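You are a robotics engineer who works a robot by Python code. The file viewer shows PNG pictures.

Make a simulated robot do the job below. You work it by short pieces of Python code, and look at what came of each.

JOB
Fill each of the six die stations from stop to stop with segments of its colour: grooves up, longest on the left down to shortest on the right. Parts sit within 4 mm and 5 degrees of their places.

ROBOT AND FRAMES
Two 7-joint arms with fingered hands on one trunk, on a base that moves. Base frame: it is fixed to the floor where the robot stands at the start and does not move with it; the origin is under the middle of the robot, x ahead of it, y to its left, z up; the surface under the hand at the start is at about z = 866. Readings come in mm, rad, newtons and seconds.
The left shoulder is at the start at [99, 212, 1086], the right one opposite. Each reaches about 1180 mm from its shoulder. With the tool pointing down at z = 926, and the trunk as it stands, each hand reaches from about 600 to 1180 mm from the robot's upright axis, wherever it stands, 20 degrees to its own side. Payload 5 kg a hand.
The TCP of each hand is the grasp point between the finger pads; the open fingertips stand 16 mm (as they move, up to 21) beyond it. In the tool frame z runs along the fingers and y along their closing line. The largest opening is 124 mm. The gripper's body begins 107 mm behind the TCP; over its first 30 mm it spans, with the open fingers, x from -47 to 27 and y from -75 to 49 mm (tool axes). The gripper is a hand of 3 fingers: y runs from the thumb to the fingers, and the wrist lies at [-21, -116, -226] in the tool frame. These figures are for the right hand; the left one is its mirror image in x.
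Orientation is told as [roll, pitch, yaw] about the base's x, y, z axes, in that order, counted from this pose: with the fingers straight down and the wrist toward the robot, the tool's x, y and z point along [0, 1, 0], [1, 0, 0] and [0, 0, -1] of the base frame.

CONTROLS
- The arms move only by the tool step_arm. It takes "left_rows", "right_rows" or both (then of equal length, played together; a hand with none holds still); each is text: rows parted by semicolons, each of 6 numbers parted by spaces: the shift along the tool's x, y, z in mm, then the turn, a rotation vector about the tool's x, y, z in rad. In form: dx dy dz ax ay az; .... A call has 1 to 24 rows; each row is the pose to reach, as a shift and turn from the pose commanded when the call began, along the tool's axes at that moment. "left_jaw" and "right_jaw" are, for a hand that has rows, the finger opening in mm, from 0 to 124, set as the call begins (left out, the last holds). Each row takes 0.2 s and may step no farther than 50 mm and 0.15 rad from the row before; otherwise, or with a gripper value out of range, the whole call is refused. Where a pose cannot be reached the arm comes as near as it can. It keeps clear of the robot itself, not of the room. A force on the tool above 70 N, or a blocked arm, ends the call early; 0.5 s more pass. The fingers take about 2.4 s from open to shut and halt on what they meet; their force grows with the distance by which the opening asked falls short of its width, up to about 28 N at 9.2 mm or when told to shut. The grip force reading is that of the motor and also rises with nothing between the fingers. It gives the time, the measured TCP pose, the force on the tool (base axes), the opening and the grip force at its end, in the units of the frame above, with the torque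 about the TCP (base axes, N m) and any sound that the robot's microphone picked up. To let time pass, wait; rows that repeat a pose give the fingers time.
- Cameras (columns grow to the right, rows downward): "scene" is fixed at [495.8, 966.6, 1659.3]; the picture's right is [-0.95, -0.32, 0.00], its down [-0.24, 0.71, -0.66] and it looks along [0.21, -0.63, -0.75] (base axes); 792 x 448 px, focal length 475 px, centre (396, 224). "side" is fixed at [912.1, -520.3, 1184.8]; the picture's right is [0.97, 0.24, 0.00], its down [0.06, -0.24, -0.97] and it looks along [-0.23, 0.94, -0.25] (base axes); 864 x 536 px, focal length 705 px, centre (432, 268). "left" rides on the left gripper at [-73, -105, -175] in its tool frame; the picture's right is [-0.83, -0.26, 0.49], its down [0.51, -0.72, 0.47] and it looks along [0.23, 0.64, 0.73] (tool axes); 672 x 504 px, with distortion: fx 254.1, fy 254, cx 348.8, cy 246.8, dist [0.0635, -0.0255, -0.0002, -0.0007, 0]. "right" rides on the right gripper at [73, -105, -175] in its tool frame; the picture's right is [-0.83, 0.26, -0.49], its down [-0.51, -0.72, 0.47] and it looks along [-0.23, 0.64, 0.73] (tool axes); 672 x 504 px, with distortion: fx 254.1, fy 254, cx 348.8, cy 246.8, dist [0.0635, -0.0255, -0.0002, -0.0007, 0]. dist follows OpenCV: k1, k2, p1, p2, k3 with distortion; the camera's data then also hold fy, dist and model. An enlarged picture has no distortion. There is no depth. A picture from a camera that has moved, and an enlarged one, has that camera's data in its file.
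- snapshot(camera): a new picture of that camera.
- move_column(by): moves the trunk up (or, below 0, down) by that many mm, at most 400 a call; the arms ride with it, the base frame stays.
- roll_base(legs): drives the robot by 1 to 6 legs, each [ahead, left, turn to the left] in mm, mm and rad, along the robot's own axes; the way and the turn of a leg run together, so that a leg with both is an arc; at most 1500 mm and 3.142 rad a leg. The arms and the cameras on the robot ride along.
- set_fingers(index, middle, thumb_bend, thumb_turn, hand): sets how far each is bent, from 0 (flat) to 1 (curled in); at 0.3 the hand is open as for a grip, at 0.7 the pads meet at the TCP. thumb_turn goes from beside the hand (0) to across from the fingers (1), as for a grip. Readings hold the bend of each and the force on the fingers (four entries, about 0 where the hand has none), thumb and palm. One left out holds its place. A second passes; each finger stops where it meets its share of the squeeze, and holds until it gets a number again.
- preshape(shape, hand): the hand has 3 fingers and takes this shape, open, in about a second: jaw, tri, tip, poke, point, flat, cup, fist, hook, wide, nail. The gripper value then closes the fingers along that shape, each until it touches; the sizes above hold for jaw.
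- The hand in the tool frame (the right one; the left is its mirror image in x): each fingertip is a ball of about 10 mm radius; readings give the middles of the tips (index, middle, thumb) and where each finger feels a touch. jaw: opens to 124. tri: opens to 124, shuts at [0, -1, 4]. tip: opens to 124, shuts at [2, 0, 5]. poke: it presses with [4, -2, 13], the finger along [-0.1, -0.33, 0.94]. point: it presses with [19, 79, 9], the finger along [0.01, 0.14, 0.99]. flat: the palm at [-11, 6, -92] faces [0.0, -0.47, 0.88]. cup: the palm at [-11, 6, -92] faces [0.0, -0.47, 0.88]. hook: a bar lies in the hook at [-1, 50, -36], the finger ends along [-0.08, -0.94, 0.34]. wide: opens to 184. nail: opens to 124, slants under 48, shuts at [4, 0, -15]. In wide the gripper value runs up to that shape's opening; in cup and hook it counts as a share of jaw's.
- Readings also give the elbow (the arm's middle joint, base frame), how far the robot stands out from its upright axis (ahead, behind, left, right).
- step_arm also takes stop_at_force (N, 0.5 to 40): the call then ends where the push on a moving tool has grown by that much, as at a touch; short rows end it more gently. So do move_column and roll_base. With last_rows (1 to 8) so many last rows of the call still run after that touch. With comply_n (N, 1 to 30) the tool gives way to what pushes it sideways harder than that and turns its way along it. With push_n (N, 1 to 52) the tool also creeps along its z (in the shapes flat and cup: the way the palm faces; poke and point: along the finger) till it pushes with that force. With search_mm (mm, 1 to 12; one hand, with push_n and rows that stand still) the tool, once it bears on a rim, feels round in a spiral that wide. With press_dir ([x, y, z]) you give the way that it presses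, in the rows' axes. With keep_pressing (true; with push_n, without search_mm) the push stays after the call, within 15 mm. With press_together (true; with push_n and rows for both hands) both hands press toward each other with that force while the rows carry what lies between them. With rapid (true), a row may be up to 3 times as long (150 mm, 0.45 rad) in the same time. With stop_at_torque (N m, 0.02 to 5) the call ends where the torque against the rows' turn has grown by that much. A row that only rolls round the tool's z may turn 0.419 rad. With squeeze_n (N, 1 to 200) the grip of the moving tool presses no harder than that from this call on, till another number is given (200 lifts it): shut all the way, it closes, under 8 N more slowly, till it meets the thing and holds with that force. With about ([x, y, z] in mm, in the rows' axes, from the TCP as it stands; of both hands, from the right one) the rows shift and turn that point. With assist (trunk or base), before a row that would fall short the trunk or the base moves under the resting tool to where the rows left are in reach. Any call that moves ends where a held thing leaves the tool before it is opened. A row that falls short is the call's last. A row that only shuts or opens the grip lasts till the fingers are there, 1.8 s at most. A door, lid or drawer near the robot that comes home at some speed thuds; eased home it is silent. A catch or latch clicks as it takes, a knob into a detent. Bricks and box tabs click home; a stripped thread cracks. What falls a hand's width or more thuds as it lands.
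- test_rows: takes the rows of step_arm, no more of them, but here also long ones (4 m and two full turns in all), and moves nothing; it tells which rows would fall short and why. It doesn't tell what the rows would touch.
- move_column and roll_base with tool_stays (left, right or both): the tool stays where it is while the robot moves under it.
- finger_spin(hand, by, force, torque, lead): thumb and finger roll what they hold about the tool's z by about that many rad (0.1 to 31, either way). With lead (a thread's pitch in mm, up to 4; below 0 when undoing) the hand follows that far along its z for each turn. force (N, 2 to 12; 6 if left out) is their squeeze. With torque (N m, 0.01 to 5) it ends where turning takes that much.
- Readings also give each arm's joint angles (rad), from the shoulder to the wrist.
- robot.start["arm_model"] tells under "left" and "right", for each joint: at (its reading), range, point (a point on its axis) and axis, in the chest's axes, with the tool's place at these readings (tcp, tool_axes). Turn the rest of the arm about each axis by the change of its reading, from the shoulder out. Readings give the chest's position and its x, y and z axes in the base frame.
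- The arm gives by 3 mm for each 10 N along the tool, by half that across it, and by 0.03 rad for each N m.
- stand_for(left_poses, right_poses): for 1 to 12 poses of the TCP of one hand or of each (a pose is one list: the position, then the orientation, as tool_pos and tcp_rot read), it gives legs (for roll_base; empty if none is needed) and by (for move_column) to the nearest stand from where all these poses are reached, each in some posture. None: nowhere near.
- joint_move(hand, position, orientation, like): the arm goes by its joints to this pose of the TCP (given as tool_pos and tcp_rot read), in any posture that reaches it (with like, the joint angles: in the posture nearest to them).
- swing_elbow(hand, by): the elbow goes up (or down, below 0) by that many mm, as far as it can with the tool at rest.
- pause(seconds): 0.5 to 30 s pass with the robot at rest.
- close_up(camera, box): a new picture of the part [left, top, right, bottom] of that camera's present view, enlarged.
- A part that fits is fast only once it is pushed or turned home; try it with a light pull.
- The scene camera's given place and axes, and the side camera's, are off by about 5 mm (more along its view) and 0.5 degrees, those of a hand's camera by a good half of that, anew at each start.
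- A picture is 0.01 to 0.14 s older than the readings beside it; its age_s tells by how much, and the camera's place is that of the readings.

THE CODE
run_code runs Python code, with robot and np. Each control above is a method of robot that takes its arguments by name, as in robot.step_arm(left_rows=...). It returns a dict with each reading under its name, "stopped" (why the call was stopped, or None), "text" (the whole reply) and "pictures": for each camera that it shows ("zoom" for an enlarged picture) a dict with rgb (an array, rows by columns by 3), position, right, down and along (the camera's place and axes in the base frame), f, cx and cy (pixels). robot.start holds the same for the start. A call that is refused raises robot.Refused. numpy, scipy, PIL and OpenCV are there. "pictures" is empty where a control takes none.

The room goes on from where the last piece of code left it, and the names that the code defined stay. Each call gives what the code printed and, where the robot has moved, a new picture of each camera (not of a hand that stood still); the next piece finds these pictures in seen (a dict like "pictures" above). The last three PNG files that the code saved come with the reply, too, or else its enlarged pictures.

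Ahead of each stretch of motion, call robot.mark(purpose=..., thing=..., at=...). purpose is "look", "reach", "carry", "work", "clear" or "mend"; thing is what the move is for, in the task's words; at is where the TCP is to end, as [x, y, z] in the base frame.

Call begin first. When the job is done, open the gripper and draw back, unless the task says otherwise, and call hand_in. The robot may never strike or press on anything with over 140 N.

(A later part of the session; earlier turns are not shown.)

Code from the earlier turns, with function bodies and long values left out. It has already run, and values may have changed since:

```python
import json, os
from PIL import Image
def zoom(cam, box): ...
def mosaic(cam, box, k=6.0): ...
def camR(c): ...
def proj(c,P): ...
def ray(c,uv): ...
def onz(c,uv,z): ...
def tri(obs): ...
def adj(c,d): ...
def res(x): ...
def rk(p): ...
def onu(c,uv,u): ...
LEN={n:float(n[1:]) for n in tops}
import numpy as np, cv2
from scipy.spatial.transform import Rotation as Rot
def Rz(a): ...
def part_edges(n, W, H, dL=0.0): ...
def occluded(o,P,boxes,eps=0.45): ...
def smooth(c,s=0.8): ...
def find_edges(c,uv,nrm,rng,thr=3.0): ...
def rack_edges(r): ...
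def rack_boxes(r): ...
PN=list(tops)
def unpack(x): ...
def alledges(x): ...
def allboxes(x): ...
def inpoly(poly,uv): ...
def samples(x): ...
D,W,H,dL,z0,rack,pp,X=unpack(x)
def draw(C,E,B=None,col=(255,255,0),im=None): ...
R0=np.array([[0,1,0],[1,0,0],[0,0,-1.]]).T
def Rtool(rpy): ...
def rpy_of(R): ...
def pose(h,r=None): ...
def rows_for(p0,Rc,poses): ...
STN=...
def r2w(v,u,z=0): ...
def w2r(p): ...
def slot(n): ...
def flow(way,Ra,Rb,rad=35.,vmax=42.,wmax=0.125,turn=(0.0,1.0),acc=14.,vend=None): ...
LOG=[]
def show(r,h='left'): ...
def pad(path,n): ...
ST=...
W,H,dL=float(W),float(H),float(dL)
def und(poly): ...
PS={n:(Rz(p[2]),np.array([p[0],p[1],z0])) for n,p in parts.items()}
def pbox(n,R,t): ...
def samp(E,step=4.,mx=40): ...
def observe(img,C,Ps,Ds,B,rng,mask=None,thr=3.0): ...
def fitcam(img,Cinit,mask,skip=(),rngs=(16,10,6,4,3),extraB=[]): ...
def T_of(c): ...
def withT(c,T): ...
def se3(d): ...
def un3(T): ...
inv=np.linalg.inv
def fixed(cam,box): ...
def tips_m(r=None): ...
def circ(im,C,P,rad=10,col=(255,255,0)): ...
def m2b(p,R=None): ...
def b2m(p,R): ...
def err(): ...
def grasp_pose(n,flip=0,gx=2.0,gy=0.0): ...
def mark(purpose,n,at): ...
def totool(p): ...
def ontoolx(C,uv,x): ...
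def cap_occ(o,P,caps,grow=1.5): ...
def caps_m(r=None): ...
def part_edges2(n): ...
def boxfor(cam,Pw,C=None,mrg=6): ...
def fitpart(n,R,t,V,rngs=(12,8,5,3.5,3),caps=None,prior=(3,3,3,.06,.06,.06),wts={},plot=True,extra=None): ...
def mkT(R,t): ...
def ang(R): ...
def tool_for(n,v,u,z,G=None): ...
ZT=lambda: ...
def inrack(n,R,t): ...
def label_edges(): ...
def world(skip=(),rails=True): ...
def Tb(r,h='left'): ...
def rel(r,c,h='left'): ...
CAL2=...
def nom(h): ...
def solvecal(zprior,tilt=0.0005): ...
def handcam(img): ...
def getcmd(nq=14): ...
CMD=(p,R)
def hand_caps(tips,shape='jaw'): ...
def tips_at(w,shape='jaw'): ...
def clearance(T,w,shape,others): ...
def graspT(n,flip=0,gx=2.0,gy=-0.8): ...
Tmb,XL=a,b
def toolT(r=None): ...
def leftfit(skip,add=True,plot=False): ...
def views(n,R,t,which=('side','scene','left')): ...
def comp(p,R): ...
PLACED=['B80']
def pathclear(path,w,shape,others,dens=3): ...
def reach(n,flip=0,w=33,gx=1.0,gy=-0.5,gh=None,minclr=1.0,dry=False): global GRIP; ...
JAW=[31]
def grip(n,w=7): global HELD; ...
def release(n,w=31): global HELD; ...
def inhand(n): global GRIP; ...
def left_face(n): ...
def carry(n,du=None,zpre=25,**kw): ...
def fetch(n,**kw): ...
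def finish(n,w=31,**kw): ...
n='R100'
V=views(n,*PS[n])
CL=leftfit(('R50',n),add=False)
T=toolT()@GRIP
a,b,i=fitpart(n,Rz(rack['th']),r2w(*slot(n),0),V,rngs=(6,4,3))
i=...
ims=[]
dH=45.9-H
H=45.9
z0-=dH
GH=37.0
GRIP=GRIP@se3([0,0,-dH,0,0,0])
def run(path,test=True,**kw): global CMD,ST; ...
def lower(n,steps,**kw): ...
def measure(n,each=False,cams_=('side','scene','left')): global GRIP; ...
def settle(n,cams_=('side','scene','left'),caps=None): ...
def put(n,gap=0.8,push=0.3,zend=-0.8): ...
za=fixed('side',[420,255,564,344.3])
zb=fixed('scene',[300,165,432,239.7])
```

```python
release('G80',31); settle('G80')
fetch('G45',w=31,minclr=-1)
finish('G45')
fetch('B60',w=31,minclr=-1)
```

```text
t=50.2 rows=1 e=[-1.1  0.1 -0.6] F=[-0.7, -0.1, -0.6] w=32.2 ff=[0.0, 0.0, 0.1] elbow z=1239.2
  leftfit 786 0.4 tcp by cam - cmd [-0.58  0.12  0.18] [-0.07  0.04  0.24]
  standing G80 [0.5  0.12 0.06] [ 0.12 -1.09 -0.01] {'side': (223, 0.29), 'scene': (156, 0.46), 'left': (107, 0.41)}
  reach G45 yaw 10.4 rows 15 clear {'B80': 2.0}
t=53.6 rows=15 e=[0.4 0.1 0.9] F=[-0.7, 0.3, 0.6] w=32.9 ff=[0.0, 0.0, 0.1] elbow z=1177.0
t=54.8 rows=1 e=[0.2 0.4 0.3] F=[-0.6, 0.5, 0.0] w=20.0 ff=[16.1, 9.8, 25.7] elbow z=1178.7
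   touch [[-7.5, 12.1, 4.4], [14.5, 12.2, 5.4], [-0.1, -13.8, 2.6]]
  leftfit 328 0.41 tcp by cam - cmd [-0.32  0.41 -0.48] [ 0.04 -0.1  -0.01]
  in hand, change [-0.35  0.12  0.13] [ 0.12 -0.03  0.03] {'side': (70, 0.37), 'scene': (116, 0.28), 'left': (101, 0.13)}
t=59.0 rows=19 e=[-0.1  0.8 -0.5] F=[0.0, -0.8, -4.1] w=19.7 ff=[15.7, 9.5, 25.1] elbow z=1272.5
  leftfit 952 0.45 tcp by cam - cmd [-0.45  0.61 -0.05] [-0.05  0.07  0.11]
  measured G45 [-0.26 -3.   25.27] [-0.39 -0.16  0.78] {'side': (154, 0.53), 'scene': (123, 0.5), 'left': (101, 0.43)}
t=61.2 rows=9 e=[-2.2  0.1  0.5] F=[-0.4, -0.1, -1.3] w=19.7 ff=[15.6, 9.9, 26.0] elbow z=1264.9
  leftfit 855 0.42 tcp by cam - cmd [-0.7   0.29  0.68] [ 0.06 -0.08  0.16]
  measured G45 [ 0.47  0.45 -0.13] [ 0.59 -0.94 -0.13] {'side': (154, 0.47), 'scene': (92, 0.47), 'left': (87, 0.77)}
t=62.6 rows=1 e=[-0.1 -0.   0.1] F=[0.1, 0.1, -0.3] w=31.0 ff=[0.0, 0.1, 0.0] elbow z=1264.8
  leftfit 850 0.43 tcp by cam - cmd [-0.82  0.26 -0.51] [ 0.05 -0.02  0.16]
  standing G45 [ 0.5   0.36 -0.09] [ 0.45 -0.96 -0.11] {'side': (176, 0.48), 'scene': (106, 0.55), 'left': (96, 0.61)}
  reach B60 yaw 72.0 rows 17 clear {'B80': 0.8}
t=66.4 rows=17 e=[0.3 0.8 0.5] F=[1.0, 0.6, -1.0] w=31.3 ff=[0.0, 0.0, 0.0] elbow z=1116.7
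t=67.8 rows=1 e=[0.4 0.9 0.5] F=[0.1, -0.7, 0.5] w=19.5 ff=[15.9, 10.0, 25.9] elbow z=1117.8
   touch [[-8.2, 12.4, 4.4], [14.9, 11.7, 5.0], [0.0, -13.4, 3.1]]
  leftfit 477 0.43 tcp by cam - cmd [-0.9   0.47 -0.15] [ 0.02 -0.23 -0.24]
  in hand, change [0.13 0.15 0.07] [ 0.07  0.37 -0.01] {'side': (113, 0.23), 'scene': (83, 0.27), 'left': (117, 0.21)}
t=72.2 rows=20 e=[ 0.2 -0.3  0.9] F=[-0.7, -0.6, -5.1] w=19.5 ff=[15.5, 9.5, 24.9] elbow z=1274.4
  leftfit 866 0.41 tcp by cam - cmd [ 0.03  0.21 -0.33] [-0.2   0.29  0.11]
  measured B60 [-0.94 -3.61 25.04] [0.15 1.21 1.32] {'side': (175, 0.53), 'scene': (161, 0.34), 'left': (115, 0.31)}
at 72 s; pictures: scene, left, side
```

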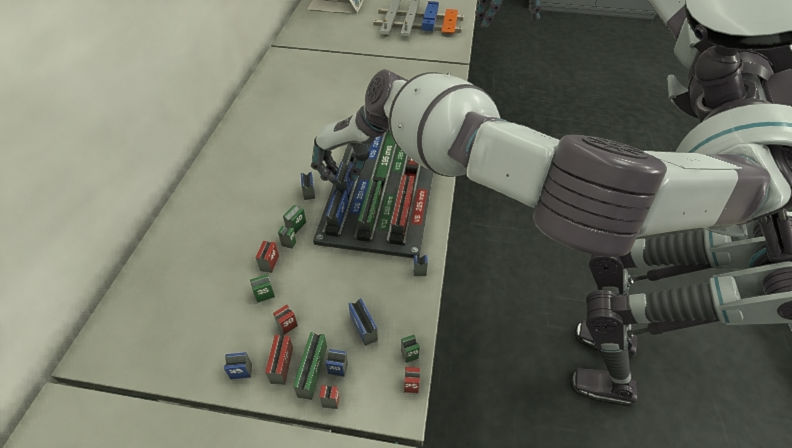

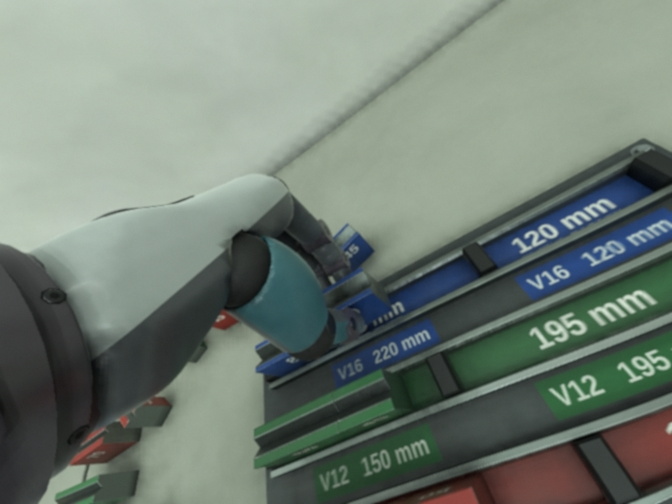

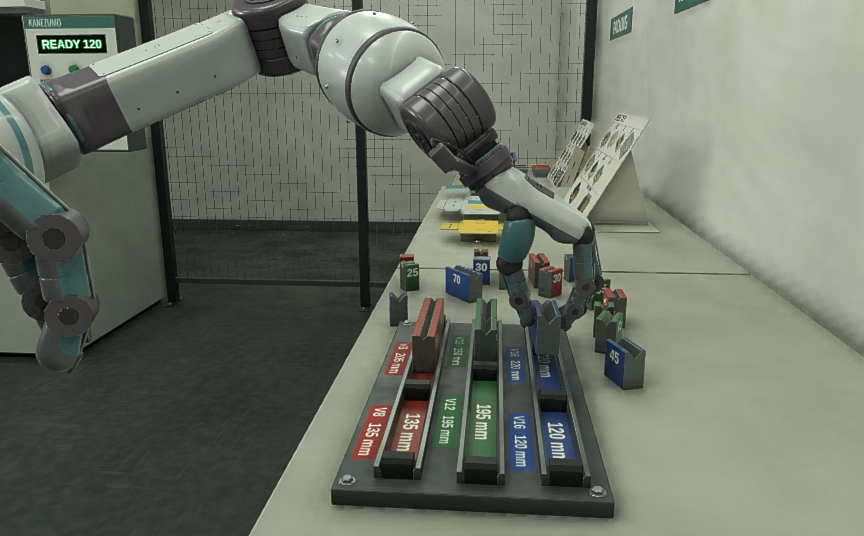

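```python
za=fixed('side',[400,290,544,379.3]); im=cv2.resize(za['rgb'],None,fx=2,fy=2,interpolation=cv2.INTER_CUBIC)
C=dict(za); C.update(f=za['f']*2,cx=za['cx']*2,cy=za['cy']*2,rgb=im)
E=np.concatenate([part_edges(n,W,H,dL)@Rz(rack['th']).T+r2w(*slot(n),0) for n in ('R50','G45')])
B=[pbox(n,Rz(rack['th']),r2w(*slot(n),0)) for n in ('R50','G45')]+rack_boxes(rack)
Image.fromarray(draw(C,E,B)[150:1050,80:1250]).save('a.png')
```

```text
at 72 s; pictures: a.png
```

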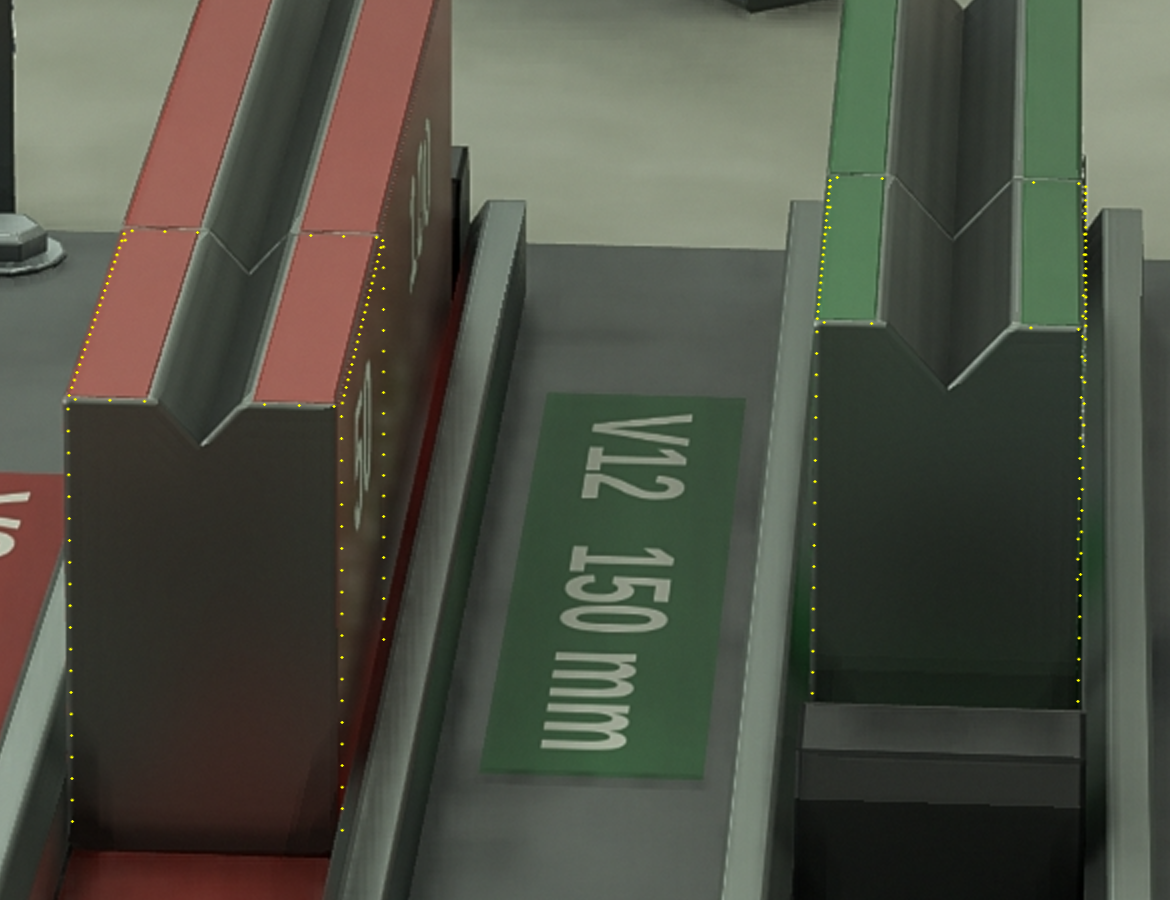

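```python
finish('B60')
fetch('B45',w=31)
finish('B45')
fetch('B70',w=31)
```

```text
t=74.1 rows=9 e=[ 0.2 -0.5  0.6] F=[2.7, 0.3, -4.2] w=19.5 ff=[16.1, 9.7, 24.6] elbow z=1262.7
  leftfit 755 0.39 tcp by cam - cmd [-0.39  0.04  0.2 ] [-0.42  0.35 -0.05]
  measured B60 [ 0.11 -0.2  -0.53] [-0.55 -0.47 -0.3 ] {'side': (150, 0.45), 'scene': (100, 0.47), 'left': (97, 0.37)}
t=76.2 rows=1 e=[ 1.  -0.6  0.4] F=[-0.9, 0.4, 0.6] w=33.0 ff=[0.1, 0.1, 0.1] elbow z=1259.0
  leftfit 758 0.43 tcp by cam - cmd [-0.46  0.03 -0.74] [-0.41  0.33 -0.06]
  standing B60 [-0.05 -0.1  -0.62] [-0.25 -0.14 -0.22] {'side': (151, 0.31), 'scene': (119, 0.26), 'left': (107, 0.31)}
  reach B45 yaw 28.7 rows 9 clear {}
t=78.4 rows=9 e=[-0.6  0.1  0.5] F=[-1.0, 0.5, 0.3] w=33.0 ff=[0.0, 0.1, 0.0] elbow z=1208.0
t=79.7 rows=1 e=[-0.4  0.1  0.3] F=[0.4, -1.0, 0.5] w=19.1 ff=[16.5, 9.2, 25.1] elbow z=1208.0
   touch [[-8.1, 12.0, 4.8], [15.9, 12.1, 5.4], [0.1, -14.0, 2.9]]
  leftfit 268 0.61 tcp by cam - cmd [-0.96  2.02 -3.78] [ 0.35  0.18 -0.35]
  in hand, change [ 0.82  2.4  -0.27] [ 0.79 -0.9   1.27] {'side': (112, 0.49), 'scene': (141, 0.69), 'left': (44, 0.24)}
t=82.3 rows=11 e=[ 0.9  0.1 -0.2] F=[0.0, 0.0, -4.6] w=18.8 ff=[15.9, 8.8, 24.7] elbow z=1225.8
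  leftfit 803 0.46 tcp by cam - cmd [ 0.78  0.3  -1.51] [-0.11  0.23  0.3 ]
  measured B45 [-0.93 -5.34 24.65] [-0.47  1.66 -0.39] {'side': (144, 0.53), 'scene': (126, 0.47), 'left': (97, 0.23)}
t=84.4 rows=9 e=[ 1.9 -0.1  0.9] F=[1.0, -0.9, -3.6] w=18.8 ff=[16.1, 9.0, 24.8] elbow z=1219.7
  leftfit 702 0.37 tcp by cam - cmd [ 0.36  0.21 -0.04] [-0.24  0.04 -0.08]
  measured B45 [0.38 0.32 0.28] [ 0.09 -0.78 -0.23] {'side': (146, 0.87), 'scene': (89, 0.45), 'left': (87, 0.48)}
t=85.9 rows=1 e=[ 1.1  0.3 -0.7] F=[-0.4, 0.7, -0.5] w=31.8 ff=[0.0, 0.0, 0.0] elbow z=1219.8
  leftfit 705 0.38 tcp by cam - cmd [ 0.18  1.26 -0.83] [-0.23  0.06 -0.1 ]
  standing B45 [-0.03  0.05 -0.18] [ 0.02 -0.32 -0.31] {'side': (142, 0.73), 'scene': (90, 0.32), 'left': (93, 0.37)}
  reach B70 yaw 45.5 rows 16 clear {}
t=89.5 rows=16 e=[ 0.5  0.8 -0.1] F=[0.5, -0.5, 0.2] w=31.9 ff=[0.1, 0.1, 0.0] elbow z=1129.2
t=90.7 rows=1 e=[-0.   0.6 -0.3] F=[-1.3, -0.2, -0.8] w=20.6 ff=[15.1, 8.7, 25.5] elbow z=1129.2
   touch [[-8.9, 12.2, 3.7], [16.4, 12.6, 4.3], [-1.0, -12.7, 2.8]]
  leftfit 255 0.39 tcp by cam - cmd [-0.4   0.49 -1.16] [ 0.13 -0.14 -0.09]
  in hand, change [-0.1   0.15  0.07] [ 0.01 -0.15 -0.04] {'side': (168, 0.14), 'scene': (123, 0.44), 'left': (121, 0.26)}
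t=95.8 rows=22 e=[-0.3  0.1 -1.3] F=[0.5, 0.2, -6.5] w=20.1 ff=[15.5, 9.1, 24.5] elbow z=1219.6
  leftfit 512 0.39 tcp by cam - cmd [ 0.16  0.5  -2.13] [-0.16  0.42 -0.03]
  measured B70 [-0.19 -1.63 23.81] [-0.7   0.67  0.1 ] {'side': (171, 0.45), 'scene': (164, 0.34), 'left': (122, 0.49)}
at 96 s; pictures: scene, left, side
```

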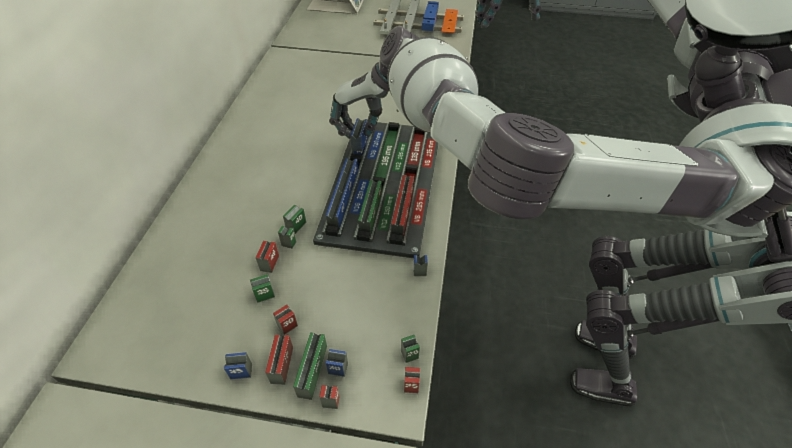

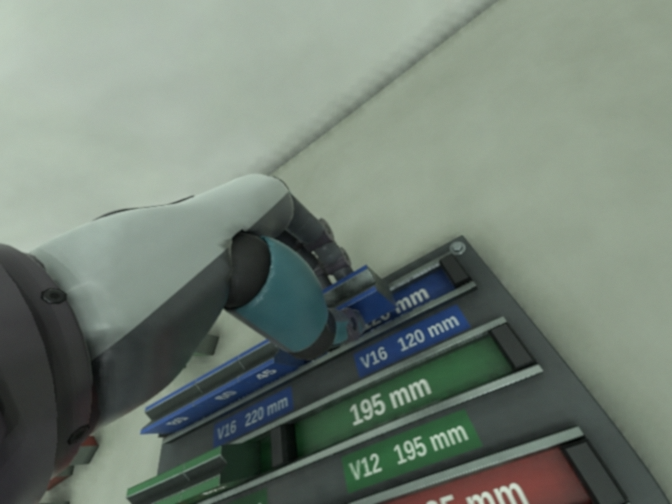

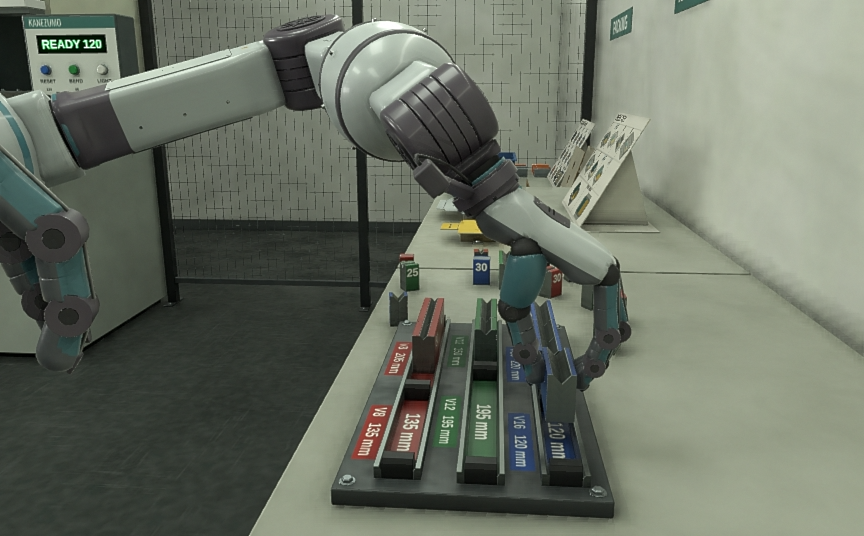

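```python
_leftfit=leftfit
def leftfit(skip,add=True,plot=False):
    C=_leftfit(skip,False,plot); d=(T_of(C)@inv(XL['left']))[:3,3]-toolT()[:3,3]
    if np.linalg.norm(d[:2])>2.0 or abs(d[2]+0.7)>2.2:
        print('  (fit set aside)'); C=withT(C,se3([-0.3,0.4,-0.7,0,0,0])@T_of(handcam({})))
    elif add: CAL2.append(('left',mkT(CMD[1],CMD[0]),T_of(C)))
    return C
finish('B70')
a=CMD[0]; tgt=a+[-8,45,68]
mark('clear','B70',tgt)
run(flow([a,a+[0,0,68],tgt],CMD[1],Rtool([0,0,rack['th']+0.1]),rad=[(38,40)],turn=(0.4,1.0),acc=12))
mark('reach','B35',m2b(PS['B35'][1]+[0,0,GH]))
ST=robot.preshape(shape='tip',hand='left'); JAW[0]=124
show(ST)
za=fixed('side',[440,190,700,351]); Image.fromarray(circ(za['rgb'].copy(),za,(np.array(ST['left_fingertips'])@toolT()[:3,:3].T+toolT()[:3,3]))).save('a.png'); os.remove('fit.png')
```

```text
t=98.5 rows=9 e=[ 0.1 -0.2  1.5] F=[0.1, -0.6, -7.1] w=20.1 ff=[16.9, 9.4, 25.8] elbow z=1213.9
  leftfit 458 0.35 tcp by cam - cmd [-0.05  0.53 -1.21] [-0.26  0.19  0.03]
  measured B70 [ 0.63 -0.25 -0.06] [-0.62 -0.56  0.21] {'side': (182, 0.75), 'scene': (146, 0.33), 'left': (99, 0.33)}
t=100.3 rows=1 e=[ 0.4 -0.6  0. ] F=[0.8, 0.4, -0.1] w=33.5 ff=[0.1, 0.0, 0.1] elbow z=1213.2
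  leftfit 443 0.35 tcp by cam - cmd [-0.8   0.44 -0.82] [-0.22  0.14  0.07]
  standing B70 [ 0.54 -0.18 -0.39] [-0.11 -0.3   0.64] {'side': (199, 0.92), 'scene': (152, 0.35), 'left': (108, 0.27)}
t=101.8 rows=6 e=[-1.1  0.4  0.1] F=[0.4, 0.6, -0.3] w=33.5 ff=[0.0, 0.0, 0.1] elbow z=1241.4
t=102.7 stop=None pos=[868.7, 151.6, 971.2] rot=[ 0.06 -0.06 14.44] F=[-0.6, -0.1, 0.7] T=[0.02, -0.02, -0.01] w=115.0 gf=0.0 ff=[0.1, 0.1, 0.0, 0.1, 0.0, 0.0]
   tips [[-0.4, 69.7, 3.2], [13.3, -3.6, -54.3], [-1.7, -71.1, 3.0]] elbow [467.4, 480.0, 1240.2] q [-0.504, 2.482, 1.199, 1.686, 1.267, -1.246, 1.34] chest [82.9, 0.9, 1095.9]
at 103 s; pictures: scene, left, side, a.png
```

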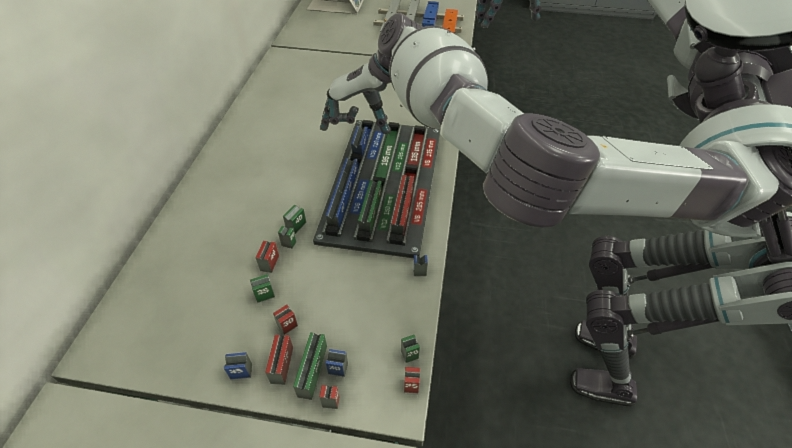

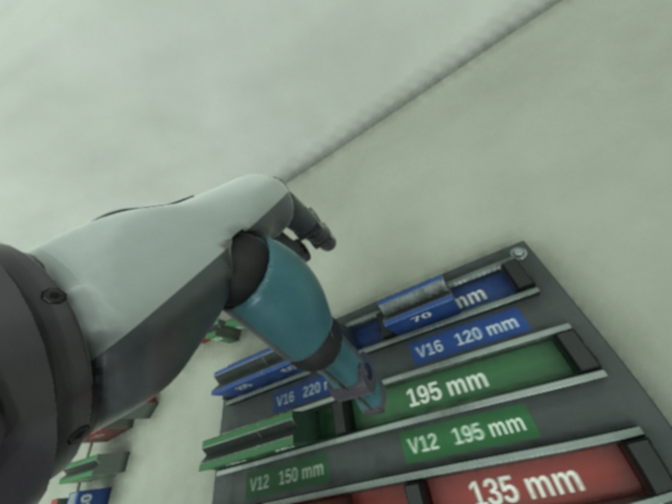

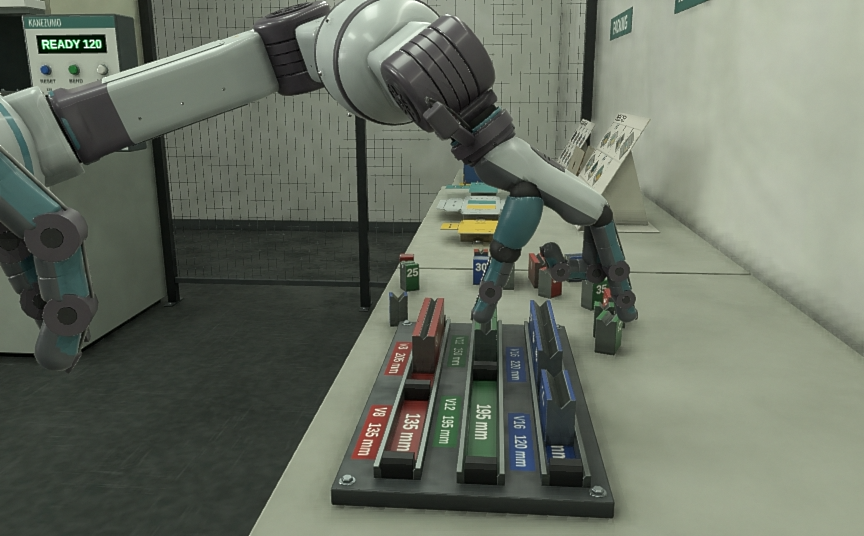

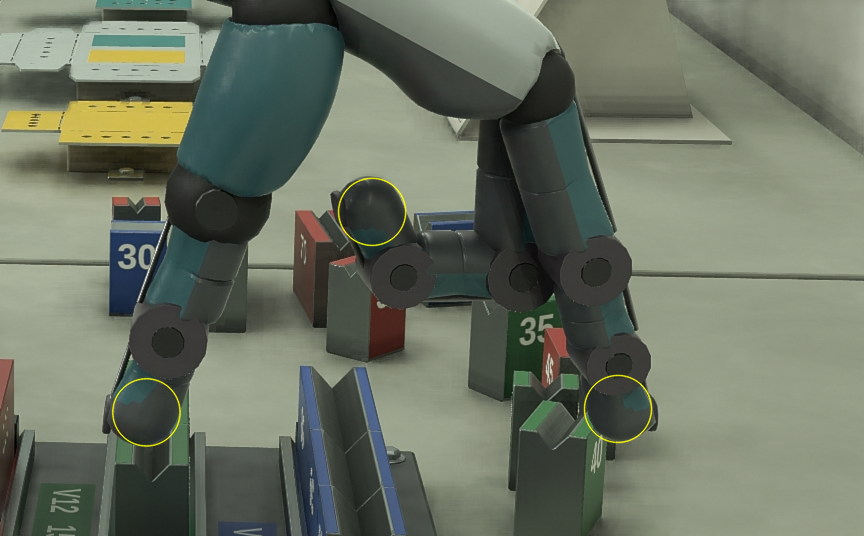

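```python
TIPMID=[((13,-3.6,-54),(14,5.5,-37),10),((14,5.5,-37),(15,40,-37),10.5),((15,40,-37),(17,40,-90),11.5)]
def reach(n,flip=0,w=31,gx=None,gy=-0.5,gh=None,minclr=1.0,dry=False,high=False,above=0):
    global GRIP
    sh=ST['left_shape']; gx=gx if gx is not None else (1.0 if sh=='jaw' else -1.8)
    T=graspT(n,flip,gx,gy)
    if gh: T[2,3]+=gh-GH
    p,R=m2b(T[:3,3],T[:3,:3]); a=CMD[0]
    if high:
        top=max(a[2],p[2]+70); pe=p+[0,0,above]
        path=flow([a,[p[0],p[1],top],pe],CMD[1],R,rad=[(70,top-p[2]-max(36,above+4))],turn=(5,-42+min(above,30)),vmax=42,acc=12)
    else:
        top=max(a[2]+58,p[2]+70)
        path=flow([a,[a[0],a[1],top],[p[0],p[1],top],p],CMD[1],R,rad=[(top-a[2]-27,55),(60,top-p[2]-36)],turn=(32,-42),vmax=42,acc=12)
    c=pathclear(path,w,sh,[m for m in PS if m!=n and m!=PLACED[-1]]); print('  reach',n,'yaw',np.degrees(rpy_of(R))[2].round(1),'rows',len(path),'clear',c)
    if dry: print(robot.test_rows(left_rows=rows_for(CMD[0],CMD[1],path))['text']); return
    if c and min(c.values())<minclr: raise RuntimeError('too tight')
    mark('reach',n,p); kw={}
    if abs(w-JAW[0])>=3: kw['left_jaw']=w; JAW[0]=w
    run(path,**kw)
    GRIP=inv(toolT())@mkT(*PS[n])
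    if np.linalg.norm(ST['left_ft_force'])>3.5 or max(ST['left_finger forces'])>1.0: raise RuntimeError('touch on the way in')
reach('B35',flip=1,high=True,above=32)
print(ST['left_fingertips'],ST['left_joint angles'])
CL=leftfit(())
Pw=np.array(ST['left_fingertips'])@toolT()[:3,:3].T+toolT()[:3,3]
za=fixed('side',boxfor('side',Pw,mrg=25)); zb=fixed('scene',boxfor('scene',Pw,mrg=20))
Image.fromarray(np.concatenate([circ(za['rgb'].copy(),za,Pw)[:448,150:720],circ(zb['rgb'].copy(),zb,Pw)[:448,100:700]],1)).save('a.png')
```

```text
reach B35 yaw 114.8 rows 20 clear {}
t=108.9 rows=20 e=[ 1.5  1.3 -0.3] F=[0.5, -1.4, 0.5] w=31.2 ff=[0.0, 0.1, 0.0] elbow z=1168.1
[[-1.4, 25.3, 5.3], [12.9, -4.2, -56.7], [0.8, -25.4, 3.9]] [-0.675, 2.377, 1.037, 0.719, 1.344, -1.696, 1.88]
  leftfit 155 0.33 tcp by cam - cmd [-0.43  0.87  0.04] [0.06 0.05 0.38]
at 109 s; pictures: scene, left, side, a.png
```

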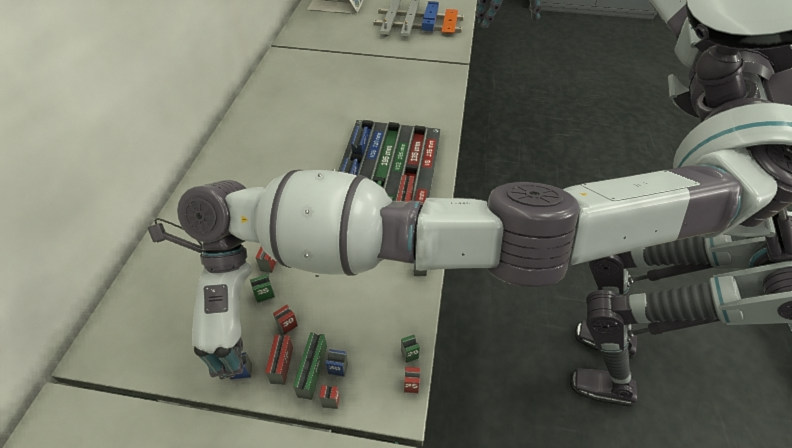

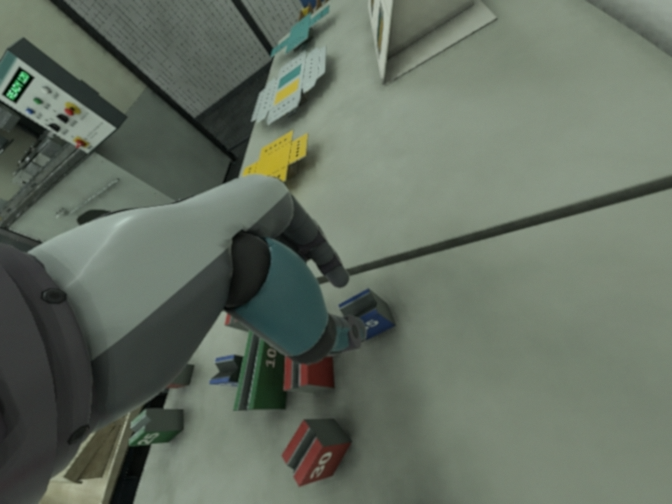

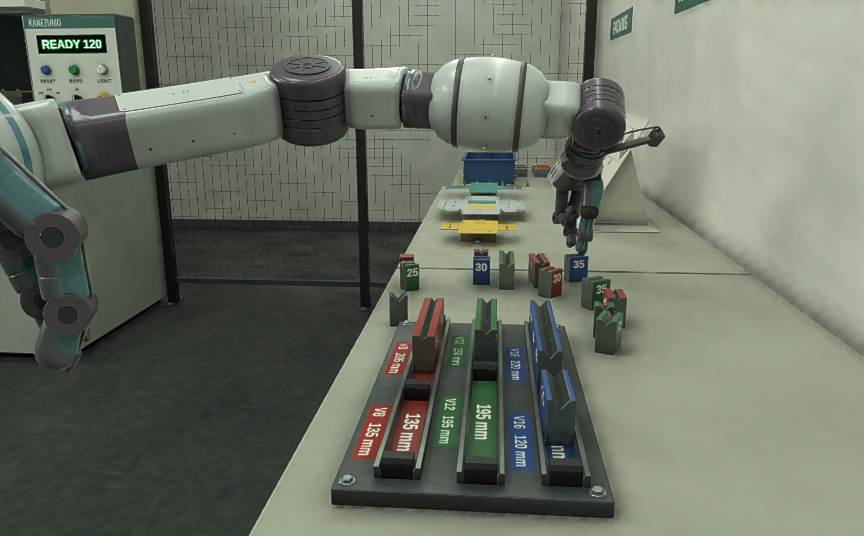

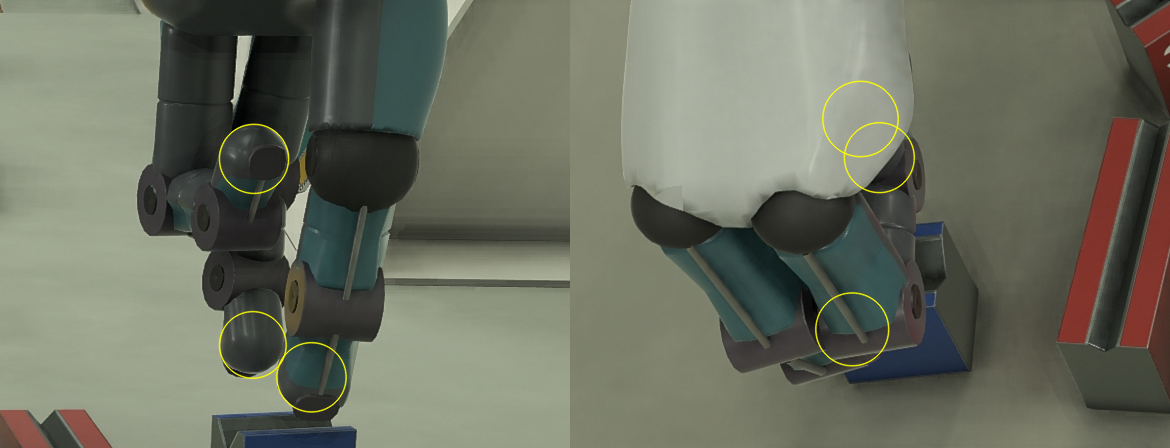

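```python
n='B35'; T=graspT(n,1,-1.2,-0.3); p,R=m2b(T[:3,3],T[:3,:3]); mark('reach',n,p)
run(flow([CMD[0],p],CMD[1],R,acc=9)); GRIP=inv(toolT())@mkT(*PS[n])
assert max(ST['left_finger forces'])<1
grip(n); inhand(n); print(ST['left_fingertips'])
def carry(n,du=None,zpre=25,**kw):
    v,u=slot(n); first=any(l[0]==n for c,j,l in STN.values())
    if du is None: du=-1.0 if first else -3.0
    p,R=tool_for(n,v,u+du,zpre)
    a=CMD[0]; hb=tool_for(n,v,u+du,0)[0][2]; top=hb+76
    way=[a,[a[0],a[1],top],[p[0],p[1],top],p]
    for vm in (36,40,44):
        path=flow(way,CMD[1],R,rad=[(top-a[2]-46,40),(45,24)],turn=(52,-(70-zpre)),vmax=vm,acc=9,wmax=0.125*vm/38)
        if len(path)<=24: break
    mark('carry',n,p); run(path,**kw)
carry(n,du=-1.5,zpre=52); measure(n)
G0=GRIP.copy()
```

```text
t=110.1 rows=4 e=[0.5 0.2 1.3] F=[-0.4, 0.2, -0.2] w=31.2 ff=[0.0, 0.1, 0.1] elbow z=1151.6
t=111.5 rows=1 e=[ 1.7  0.2 -0.2] F=[0.1, -0.3, -0.8] w=20.6 ff=[28.8, 0.1, 29.0] elbow z=1152.2
   touch [[-1.4, 13.0, 4.8], None, [3.6, -12.4, 2.9]]
  leftfit 102 0.45 tcp by cam - cmd [-0.75  0.32 -0.49] [ 0.4  -0.31  0.47]
  in hand, change [-0.59 -3.31  0.83] [-3.12 -1.85 -7.47] {'side': (67, 0.66), 'scene': (9, 0.83), 'left': (22, 1.26)}
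[[-2.8, 19.1, 4.7], [12.7, -4.7, -66.3], [4.8, -19.2, 2.7]]
t=116.8 rows=23 e=[ 0.7 -1.2  1.2] F=[0.0, -0.4, -3.2] w=20.3 ff=[25.4, 0.0, 25.4] elbow z=1227.7
  leftfit 830 0.4 tcp by cam - cmd [ 0.26  0.1  -1.16] [-0.13  0.4  -0.09]
  measured B35 [-0.19 -5.42 51.47] [-3.84 -0.64  7.09] {'side': (120, 0.47), 'scene': (110, 0.52), 'left': (95, 0.15)}
at 117 s; pictures: scene, left, side
```

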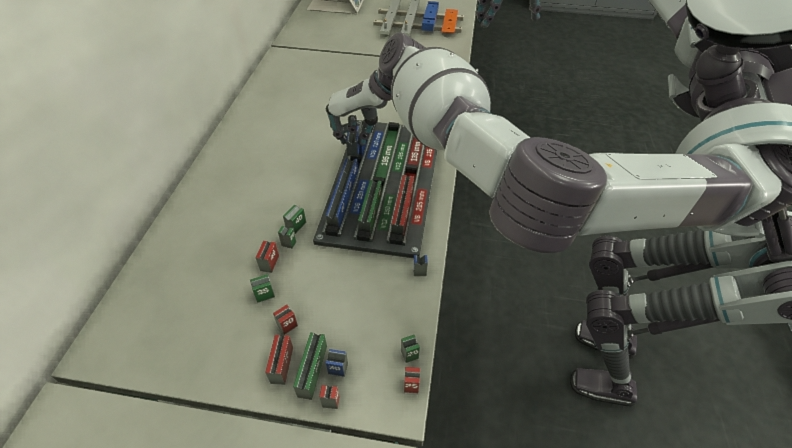

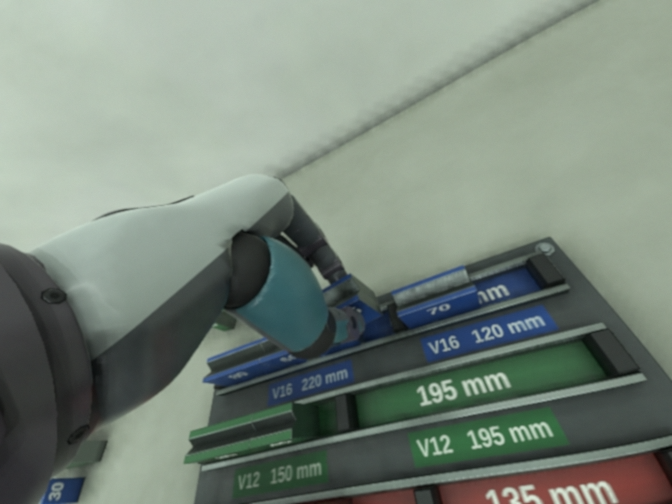

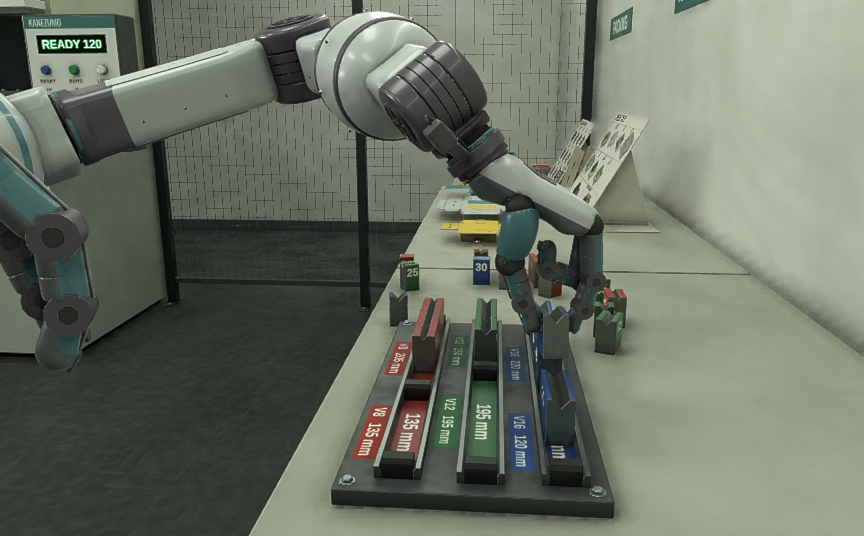

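```python
measure('B35'); print(GRIP[:3,3],ang(R0@GRIP[:3,:3]),ST['left_fingertips'],ST['left_touch'])
```

```text
leftfit 828 0.39 tcp by cam - cmd [ 0.27  0.11 -1.16] [-0.13  0.41 -0.09]
  measured B35 [-0.17 -5.34 51.52] [-3.78 -0.69  7.11] {'side': (120, 0.41), 'scene': (112, 0.46), 'left': (95, 0.2)}
[-1.638 -0.394 36.856] [  0.45  -0.76 179.6 ] [[-2.2, 19.0, 5.1], [13.2, -3.6, -71.2], [-0.2, -20.0, 3.3]] [[-2.4, 13.4, 4.7], None, [-1.1, -13.3, 3.7]]
at 117 s; pictures: none, as the robot has not moved
```

View /workdir/runs/start0/fit.png

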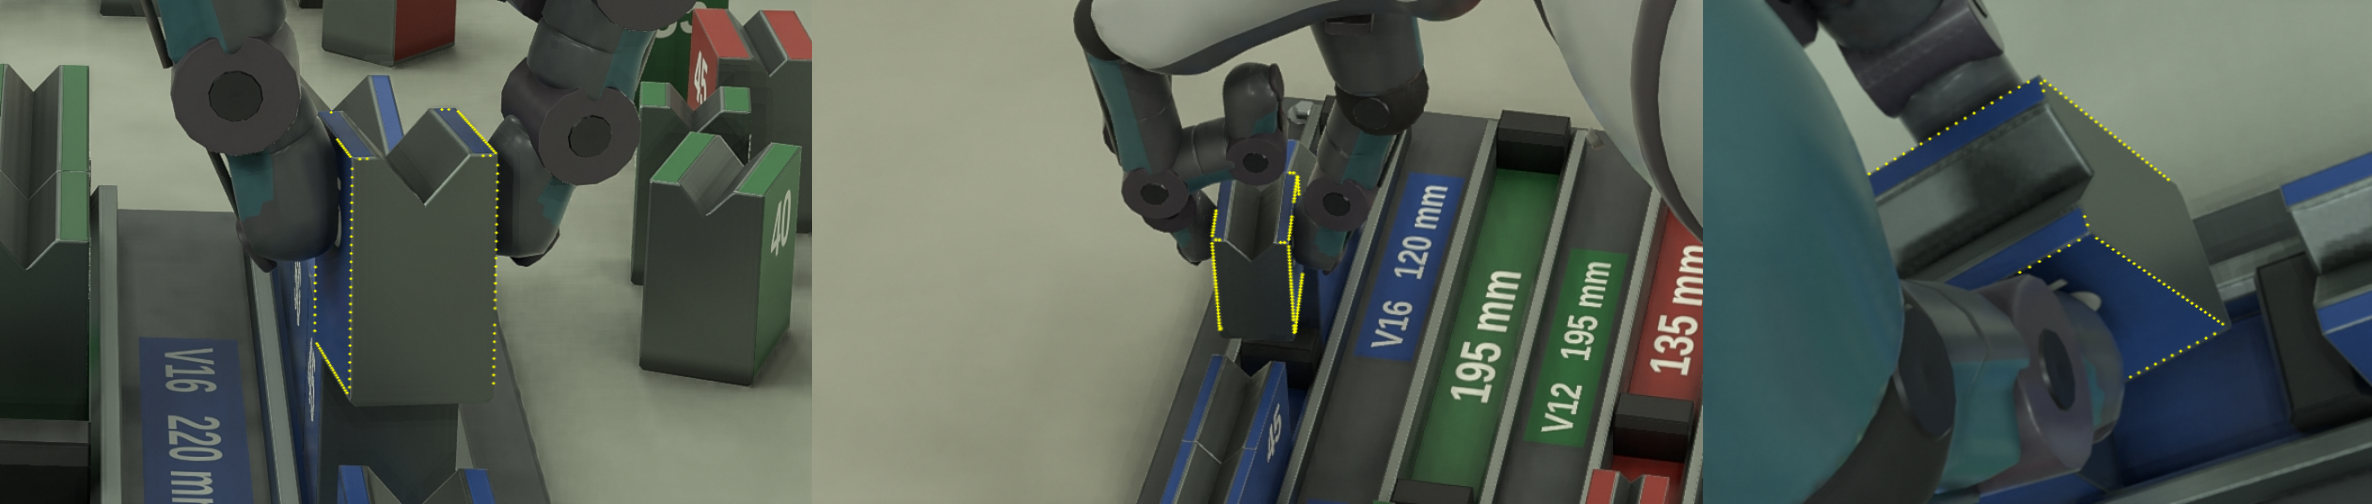

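```python
def is_last(n): return any(l[-1]==n for c,j,l in STN.values())
def play(n):
    for k,(c,j,l) in STN.items():
        if n in l: return rack[c+str(j)]-rack[c+str(j+1)]-2*rack['ts']-sum(LEN[m] for m in l)
def put_high(n,zend=-0.8):
    d=min(left_face(n),0.0); T=toolT()@GRIP; q,a=inrack(n,T[:3,:3],T[:3,3]); z=q[2]; v,u=slot(n)
    if is_last(n): mid=(d-play(n))/2; ups=[d-1.9]*4+[d-1.6,mid-0.2]+[mid]*7
    else: ups=[d-1.9]*4+[d-1.7,d-1.4,d-1.2,d-1.0,d-0.8,d-0.5,d-0.1,d*.5+0.2,d*.5+0.3]
    zs=[49,44,37,30,24,19.5,15,10.5,6,2.8,0.9,-0.1,zend]
    path=[tool_for(n,v,u+du,zz) for du,zz in zip(ups,zs)]
    da=np.linalg.norm(Rot.from_matrix(CMD[1].T@path[0][1]).as_rotvec())
    if da>0.035 or q[1]>d-0.3:
        p1,R1_=tool_for(n,v,u+ups[0],max(z-0.5,50)); k=int(np.ceil(da/0.07)) or 1
        path=[(CMD[0]+(p1-CMD[0])*(i+1)/k,CMD[1]@Rot.from_rotvec(Rot.from_matrix(CMD[1].T@R1_).as_rotvec()*(i+1)/k).as_matrix()) for i in range(k)]+path
    mark('carry',n,path[-1][0]); run(path,test=False,stop_at_force=8)
    R1,t1=measure(n); q,a=inrack(n,R1,t1)
    if ST['stopped'] or q[2]>1.3 or abs(q[0])>1.2 or (q[1]<d-0.7 and not is_last(n)) or np.abs(a).max()>3: raise RuntimeError('not seated')
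put_high('B35')
```

```text
t=120.4 rows=16 e=[-0.1  0.1  0.3] F=[-0.3, -0.5, -0.6] w=20.2 ff=[26.0, 0.0, 25.7] elbow z=1206.7
  leftfit 680 0.42 tcp by cam - cmd [-0.32  0.05 -0.15] [-0.03  0.09  0.28]
  measured B35 [ 0.64 -0.01 -0.24] [ 0.66 -1.28  0.41] {'side': (92, 0.72), 'scene': (56, 0.57), 'left': (81, 0.56)}
at 120 s; pictures: scene, left, side
```

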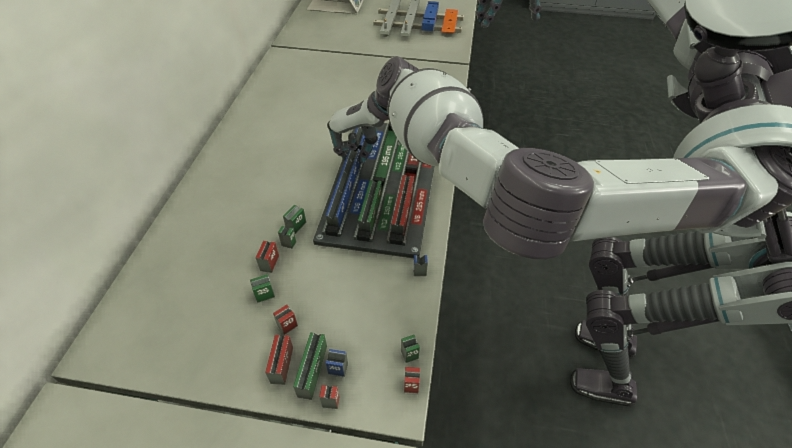

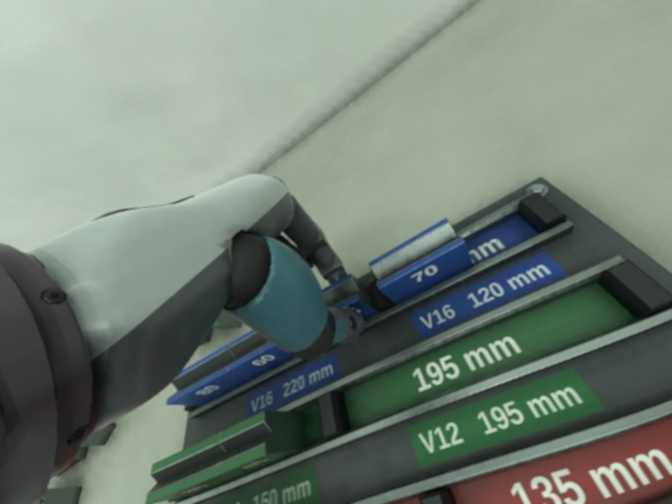

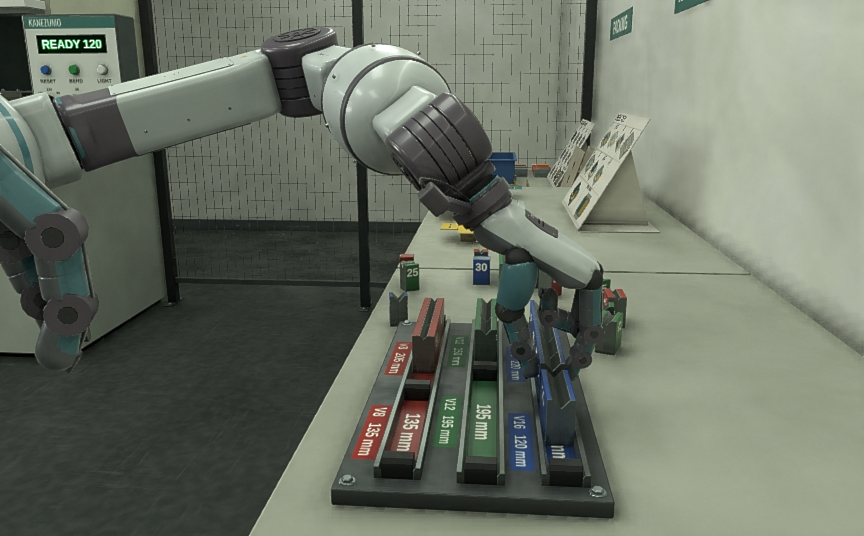

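```python
release('B35',29); settle('B35'); print(ST['left_fingertips'])
def tips_at(w,shape='jaw'):
    y=w/2+9.9
    return [[-8 if shape=='jaw' else -1.5,y,4.7],[15.5,y,4.6],[0 if shape=='jaw' else 0,-y-0.4,4.0]]
for n,fl in (('B30',0),('B30',1),('G25',0),('G25',1),('R30',0),('R25',0),('R25',1),('B20',0)):
    for w in (29,):
        c=clearance(graspT(n,fl,-1.2,-0.3),w,'tip',[m for m in PN if m!=n]); print(n,fl,w,{k:round(v,1) for k,v in c.items() if v<9})
reach('B30',flip=1,w=29,gx=-1.2,gy=-0.3,dry=True); reach('B30',flip=0,w=29,gx=-1.2,gy=-0.3,dry=True)
```

```text
t=121.8 rows=1 e=[-0.4 -1.  -1.1] F=[-0.2, -0.2, 0.5] w=30.7 ff=[0.1, 0.1, 0.0] elbow z=1206.7
  leftfit 674 0.44 tcp by cam - cmd [-0.33  0.07 -1.35] [-0.01  0.09  0.27]
  standing B35 [ 0.39 -0.33  0.01] [ 0.32 -0.84  0.17] {'side': (113, 1.02), 'scene': (73, 0.68), 'left': (88, 0.56)}
[[-2.0, 23.9, 5.2], [14.0, -3.9, -63.1], [-0.1, -24.9, 3.6]]
B30 0 29 {'R20': 5.6}
B30 1 29 {'R20': 4.1}
G25 0 29 {'R25': 2.8}
G25 1 29 {'R25': -0.3}
R30 0 29 {'R70': 5.0}
R25 0 29 {'G25': -2.1}
R25 1 29 {'G25': 1.7}
B20 0 29 {}
  reach B30 yaw 99.2 rows 20 clear {'R20': 4.1}
every row is in reach
left fingertips at the last pose, as now bent (base frame): [[703.0, 683.0, 882.0], [692.0, 652.0, 950.0], [709.0, 634.0, 884.0]]
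  reach B30 yaw -80.8 rows 20 clear {'R20': 5.6}
every row is in reach
left fingertips at the last pose, as now bent (base frame): [[709.0, 634.0, 882.0], [719.0, 665.0, 950.0], [703.0, 683.0, 884.0]]
at 122 s; pictures: scene, left, side
```

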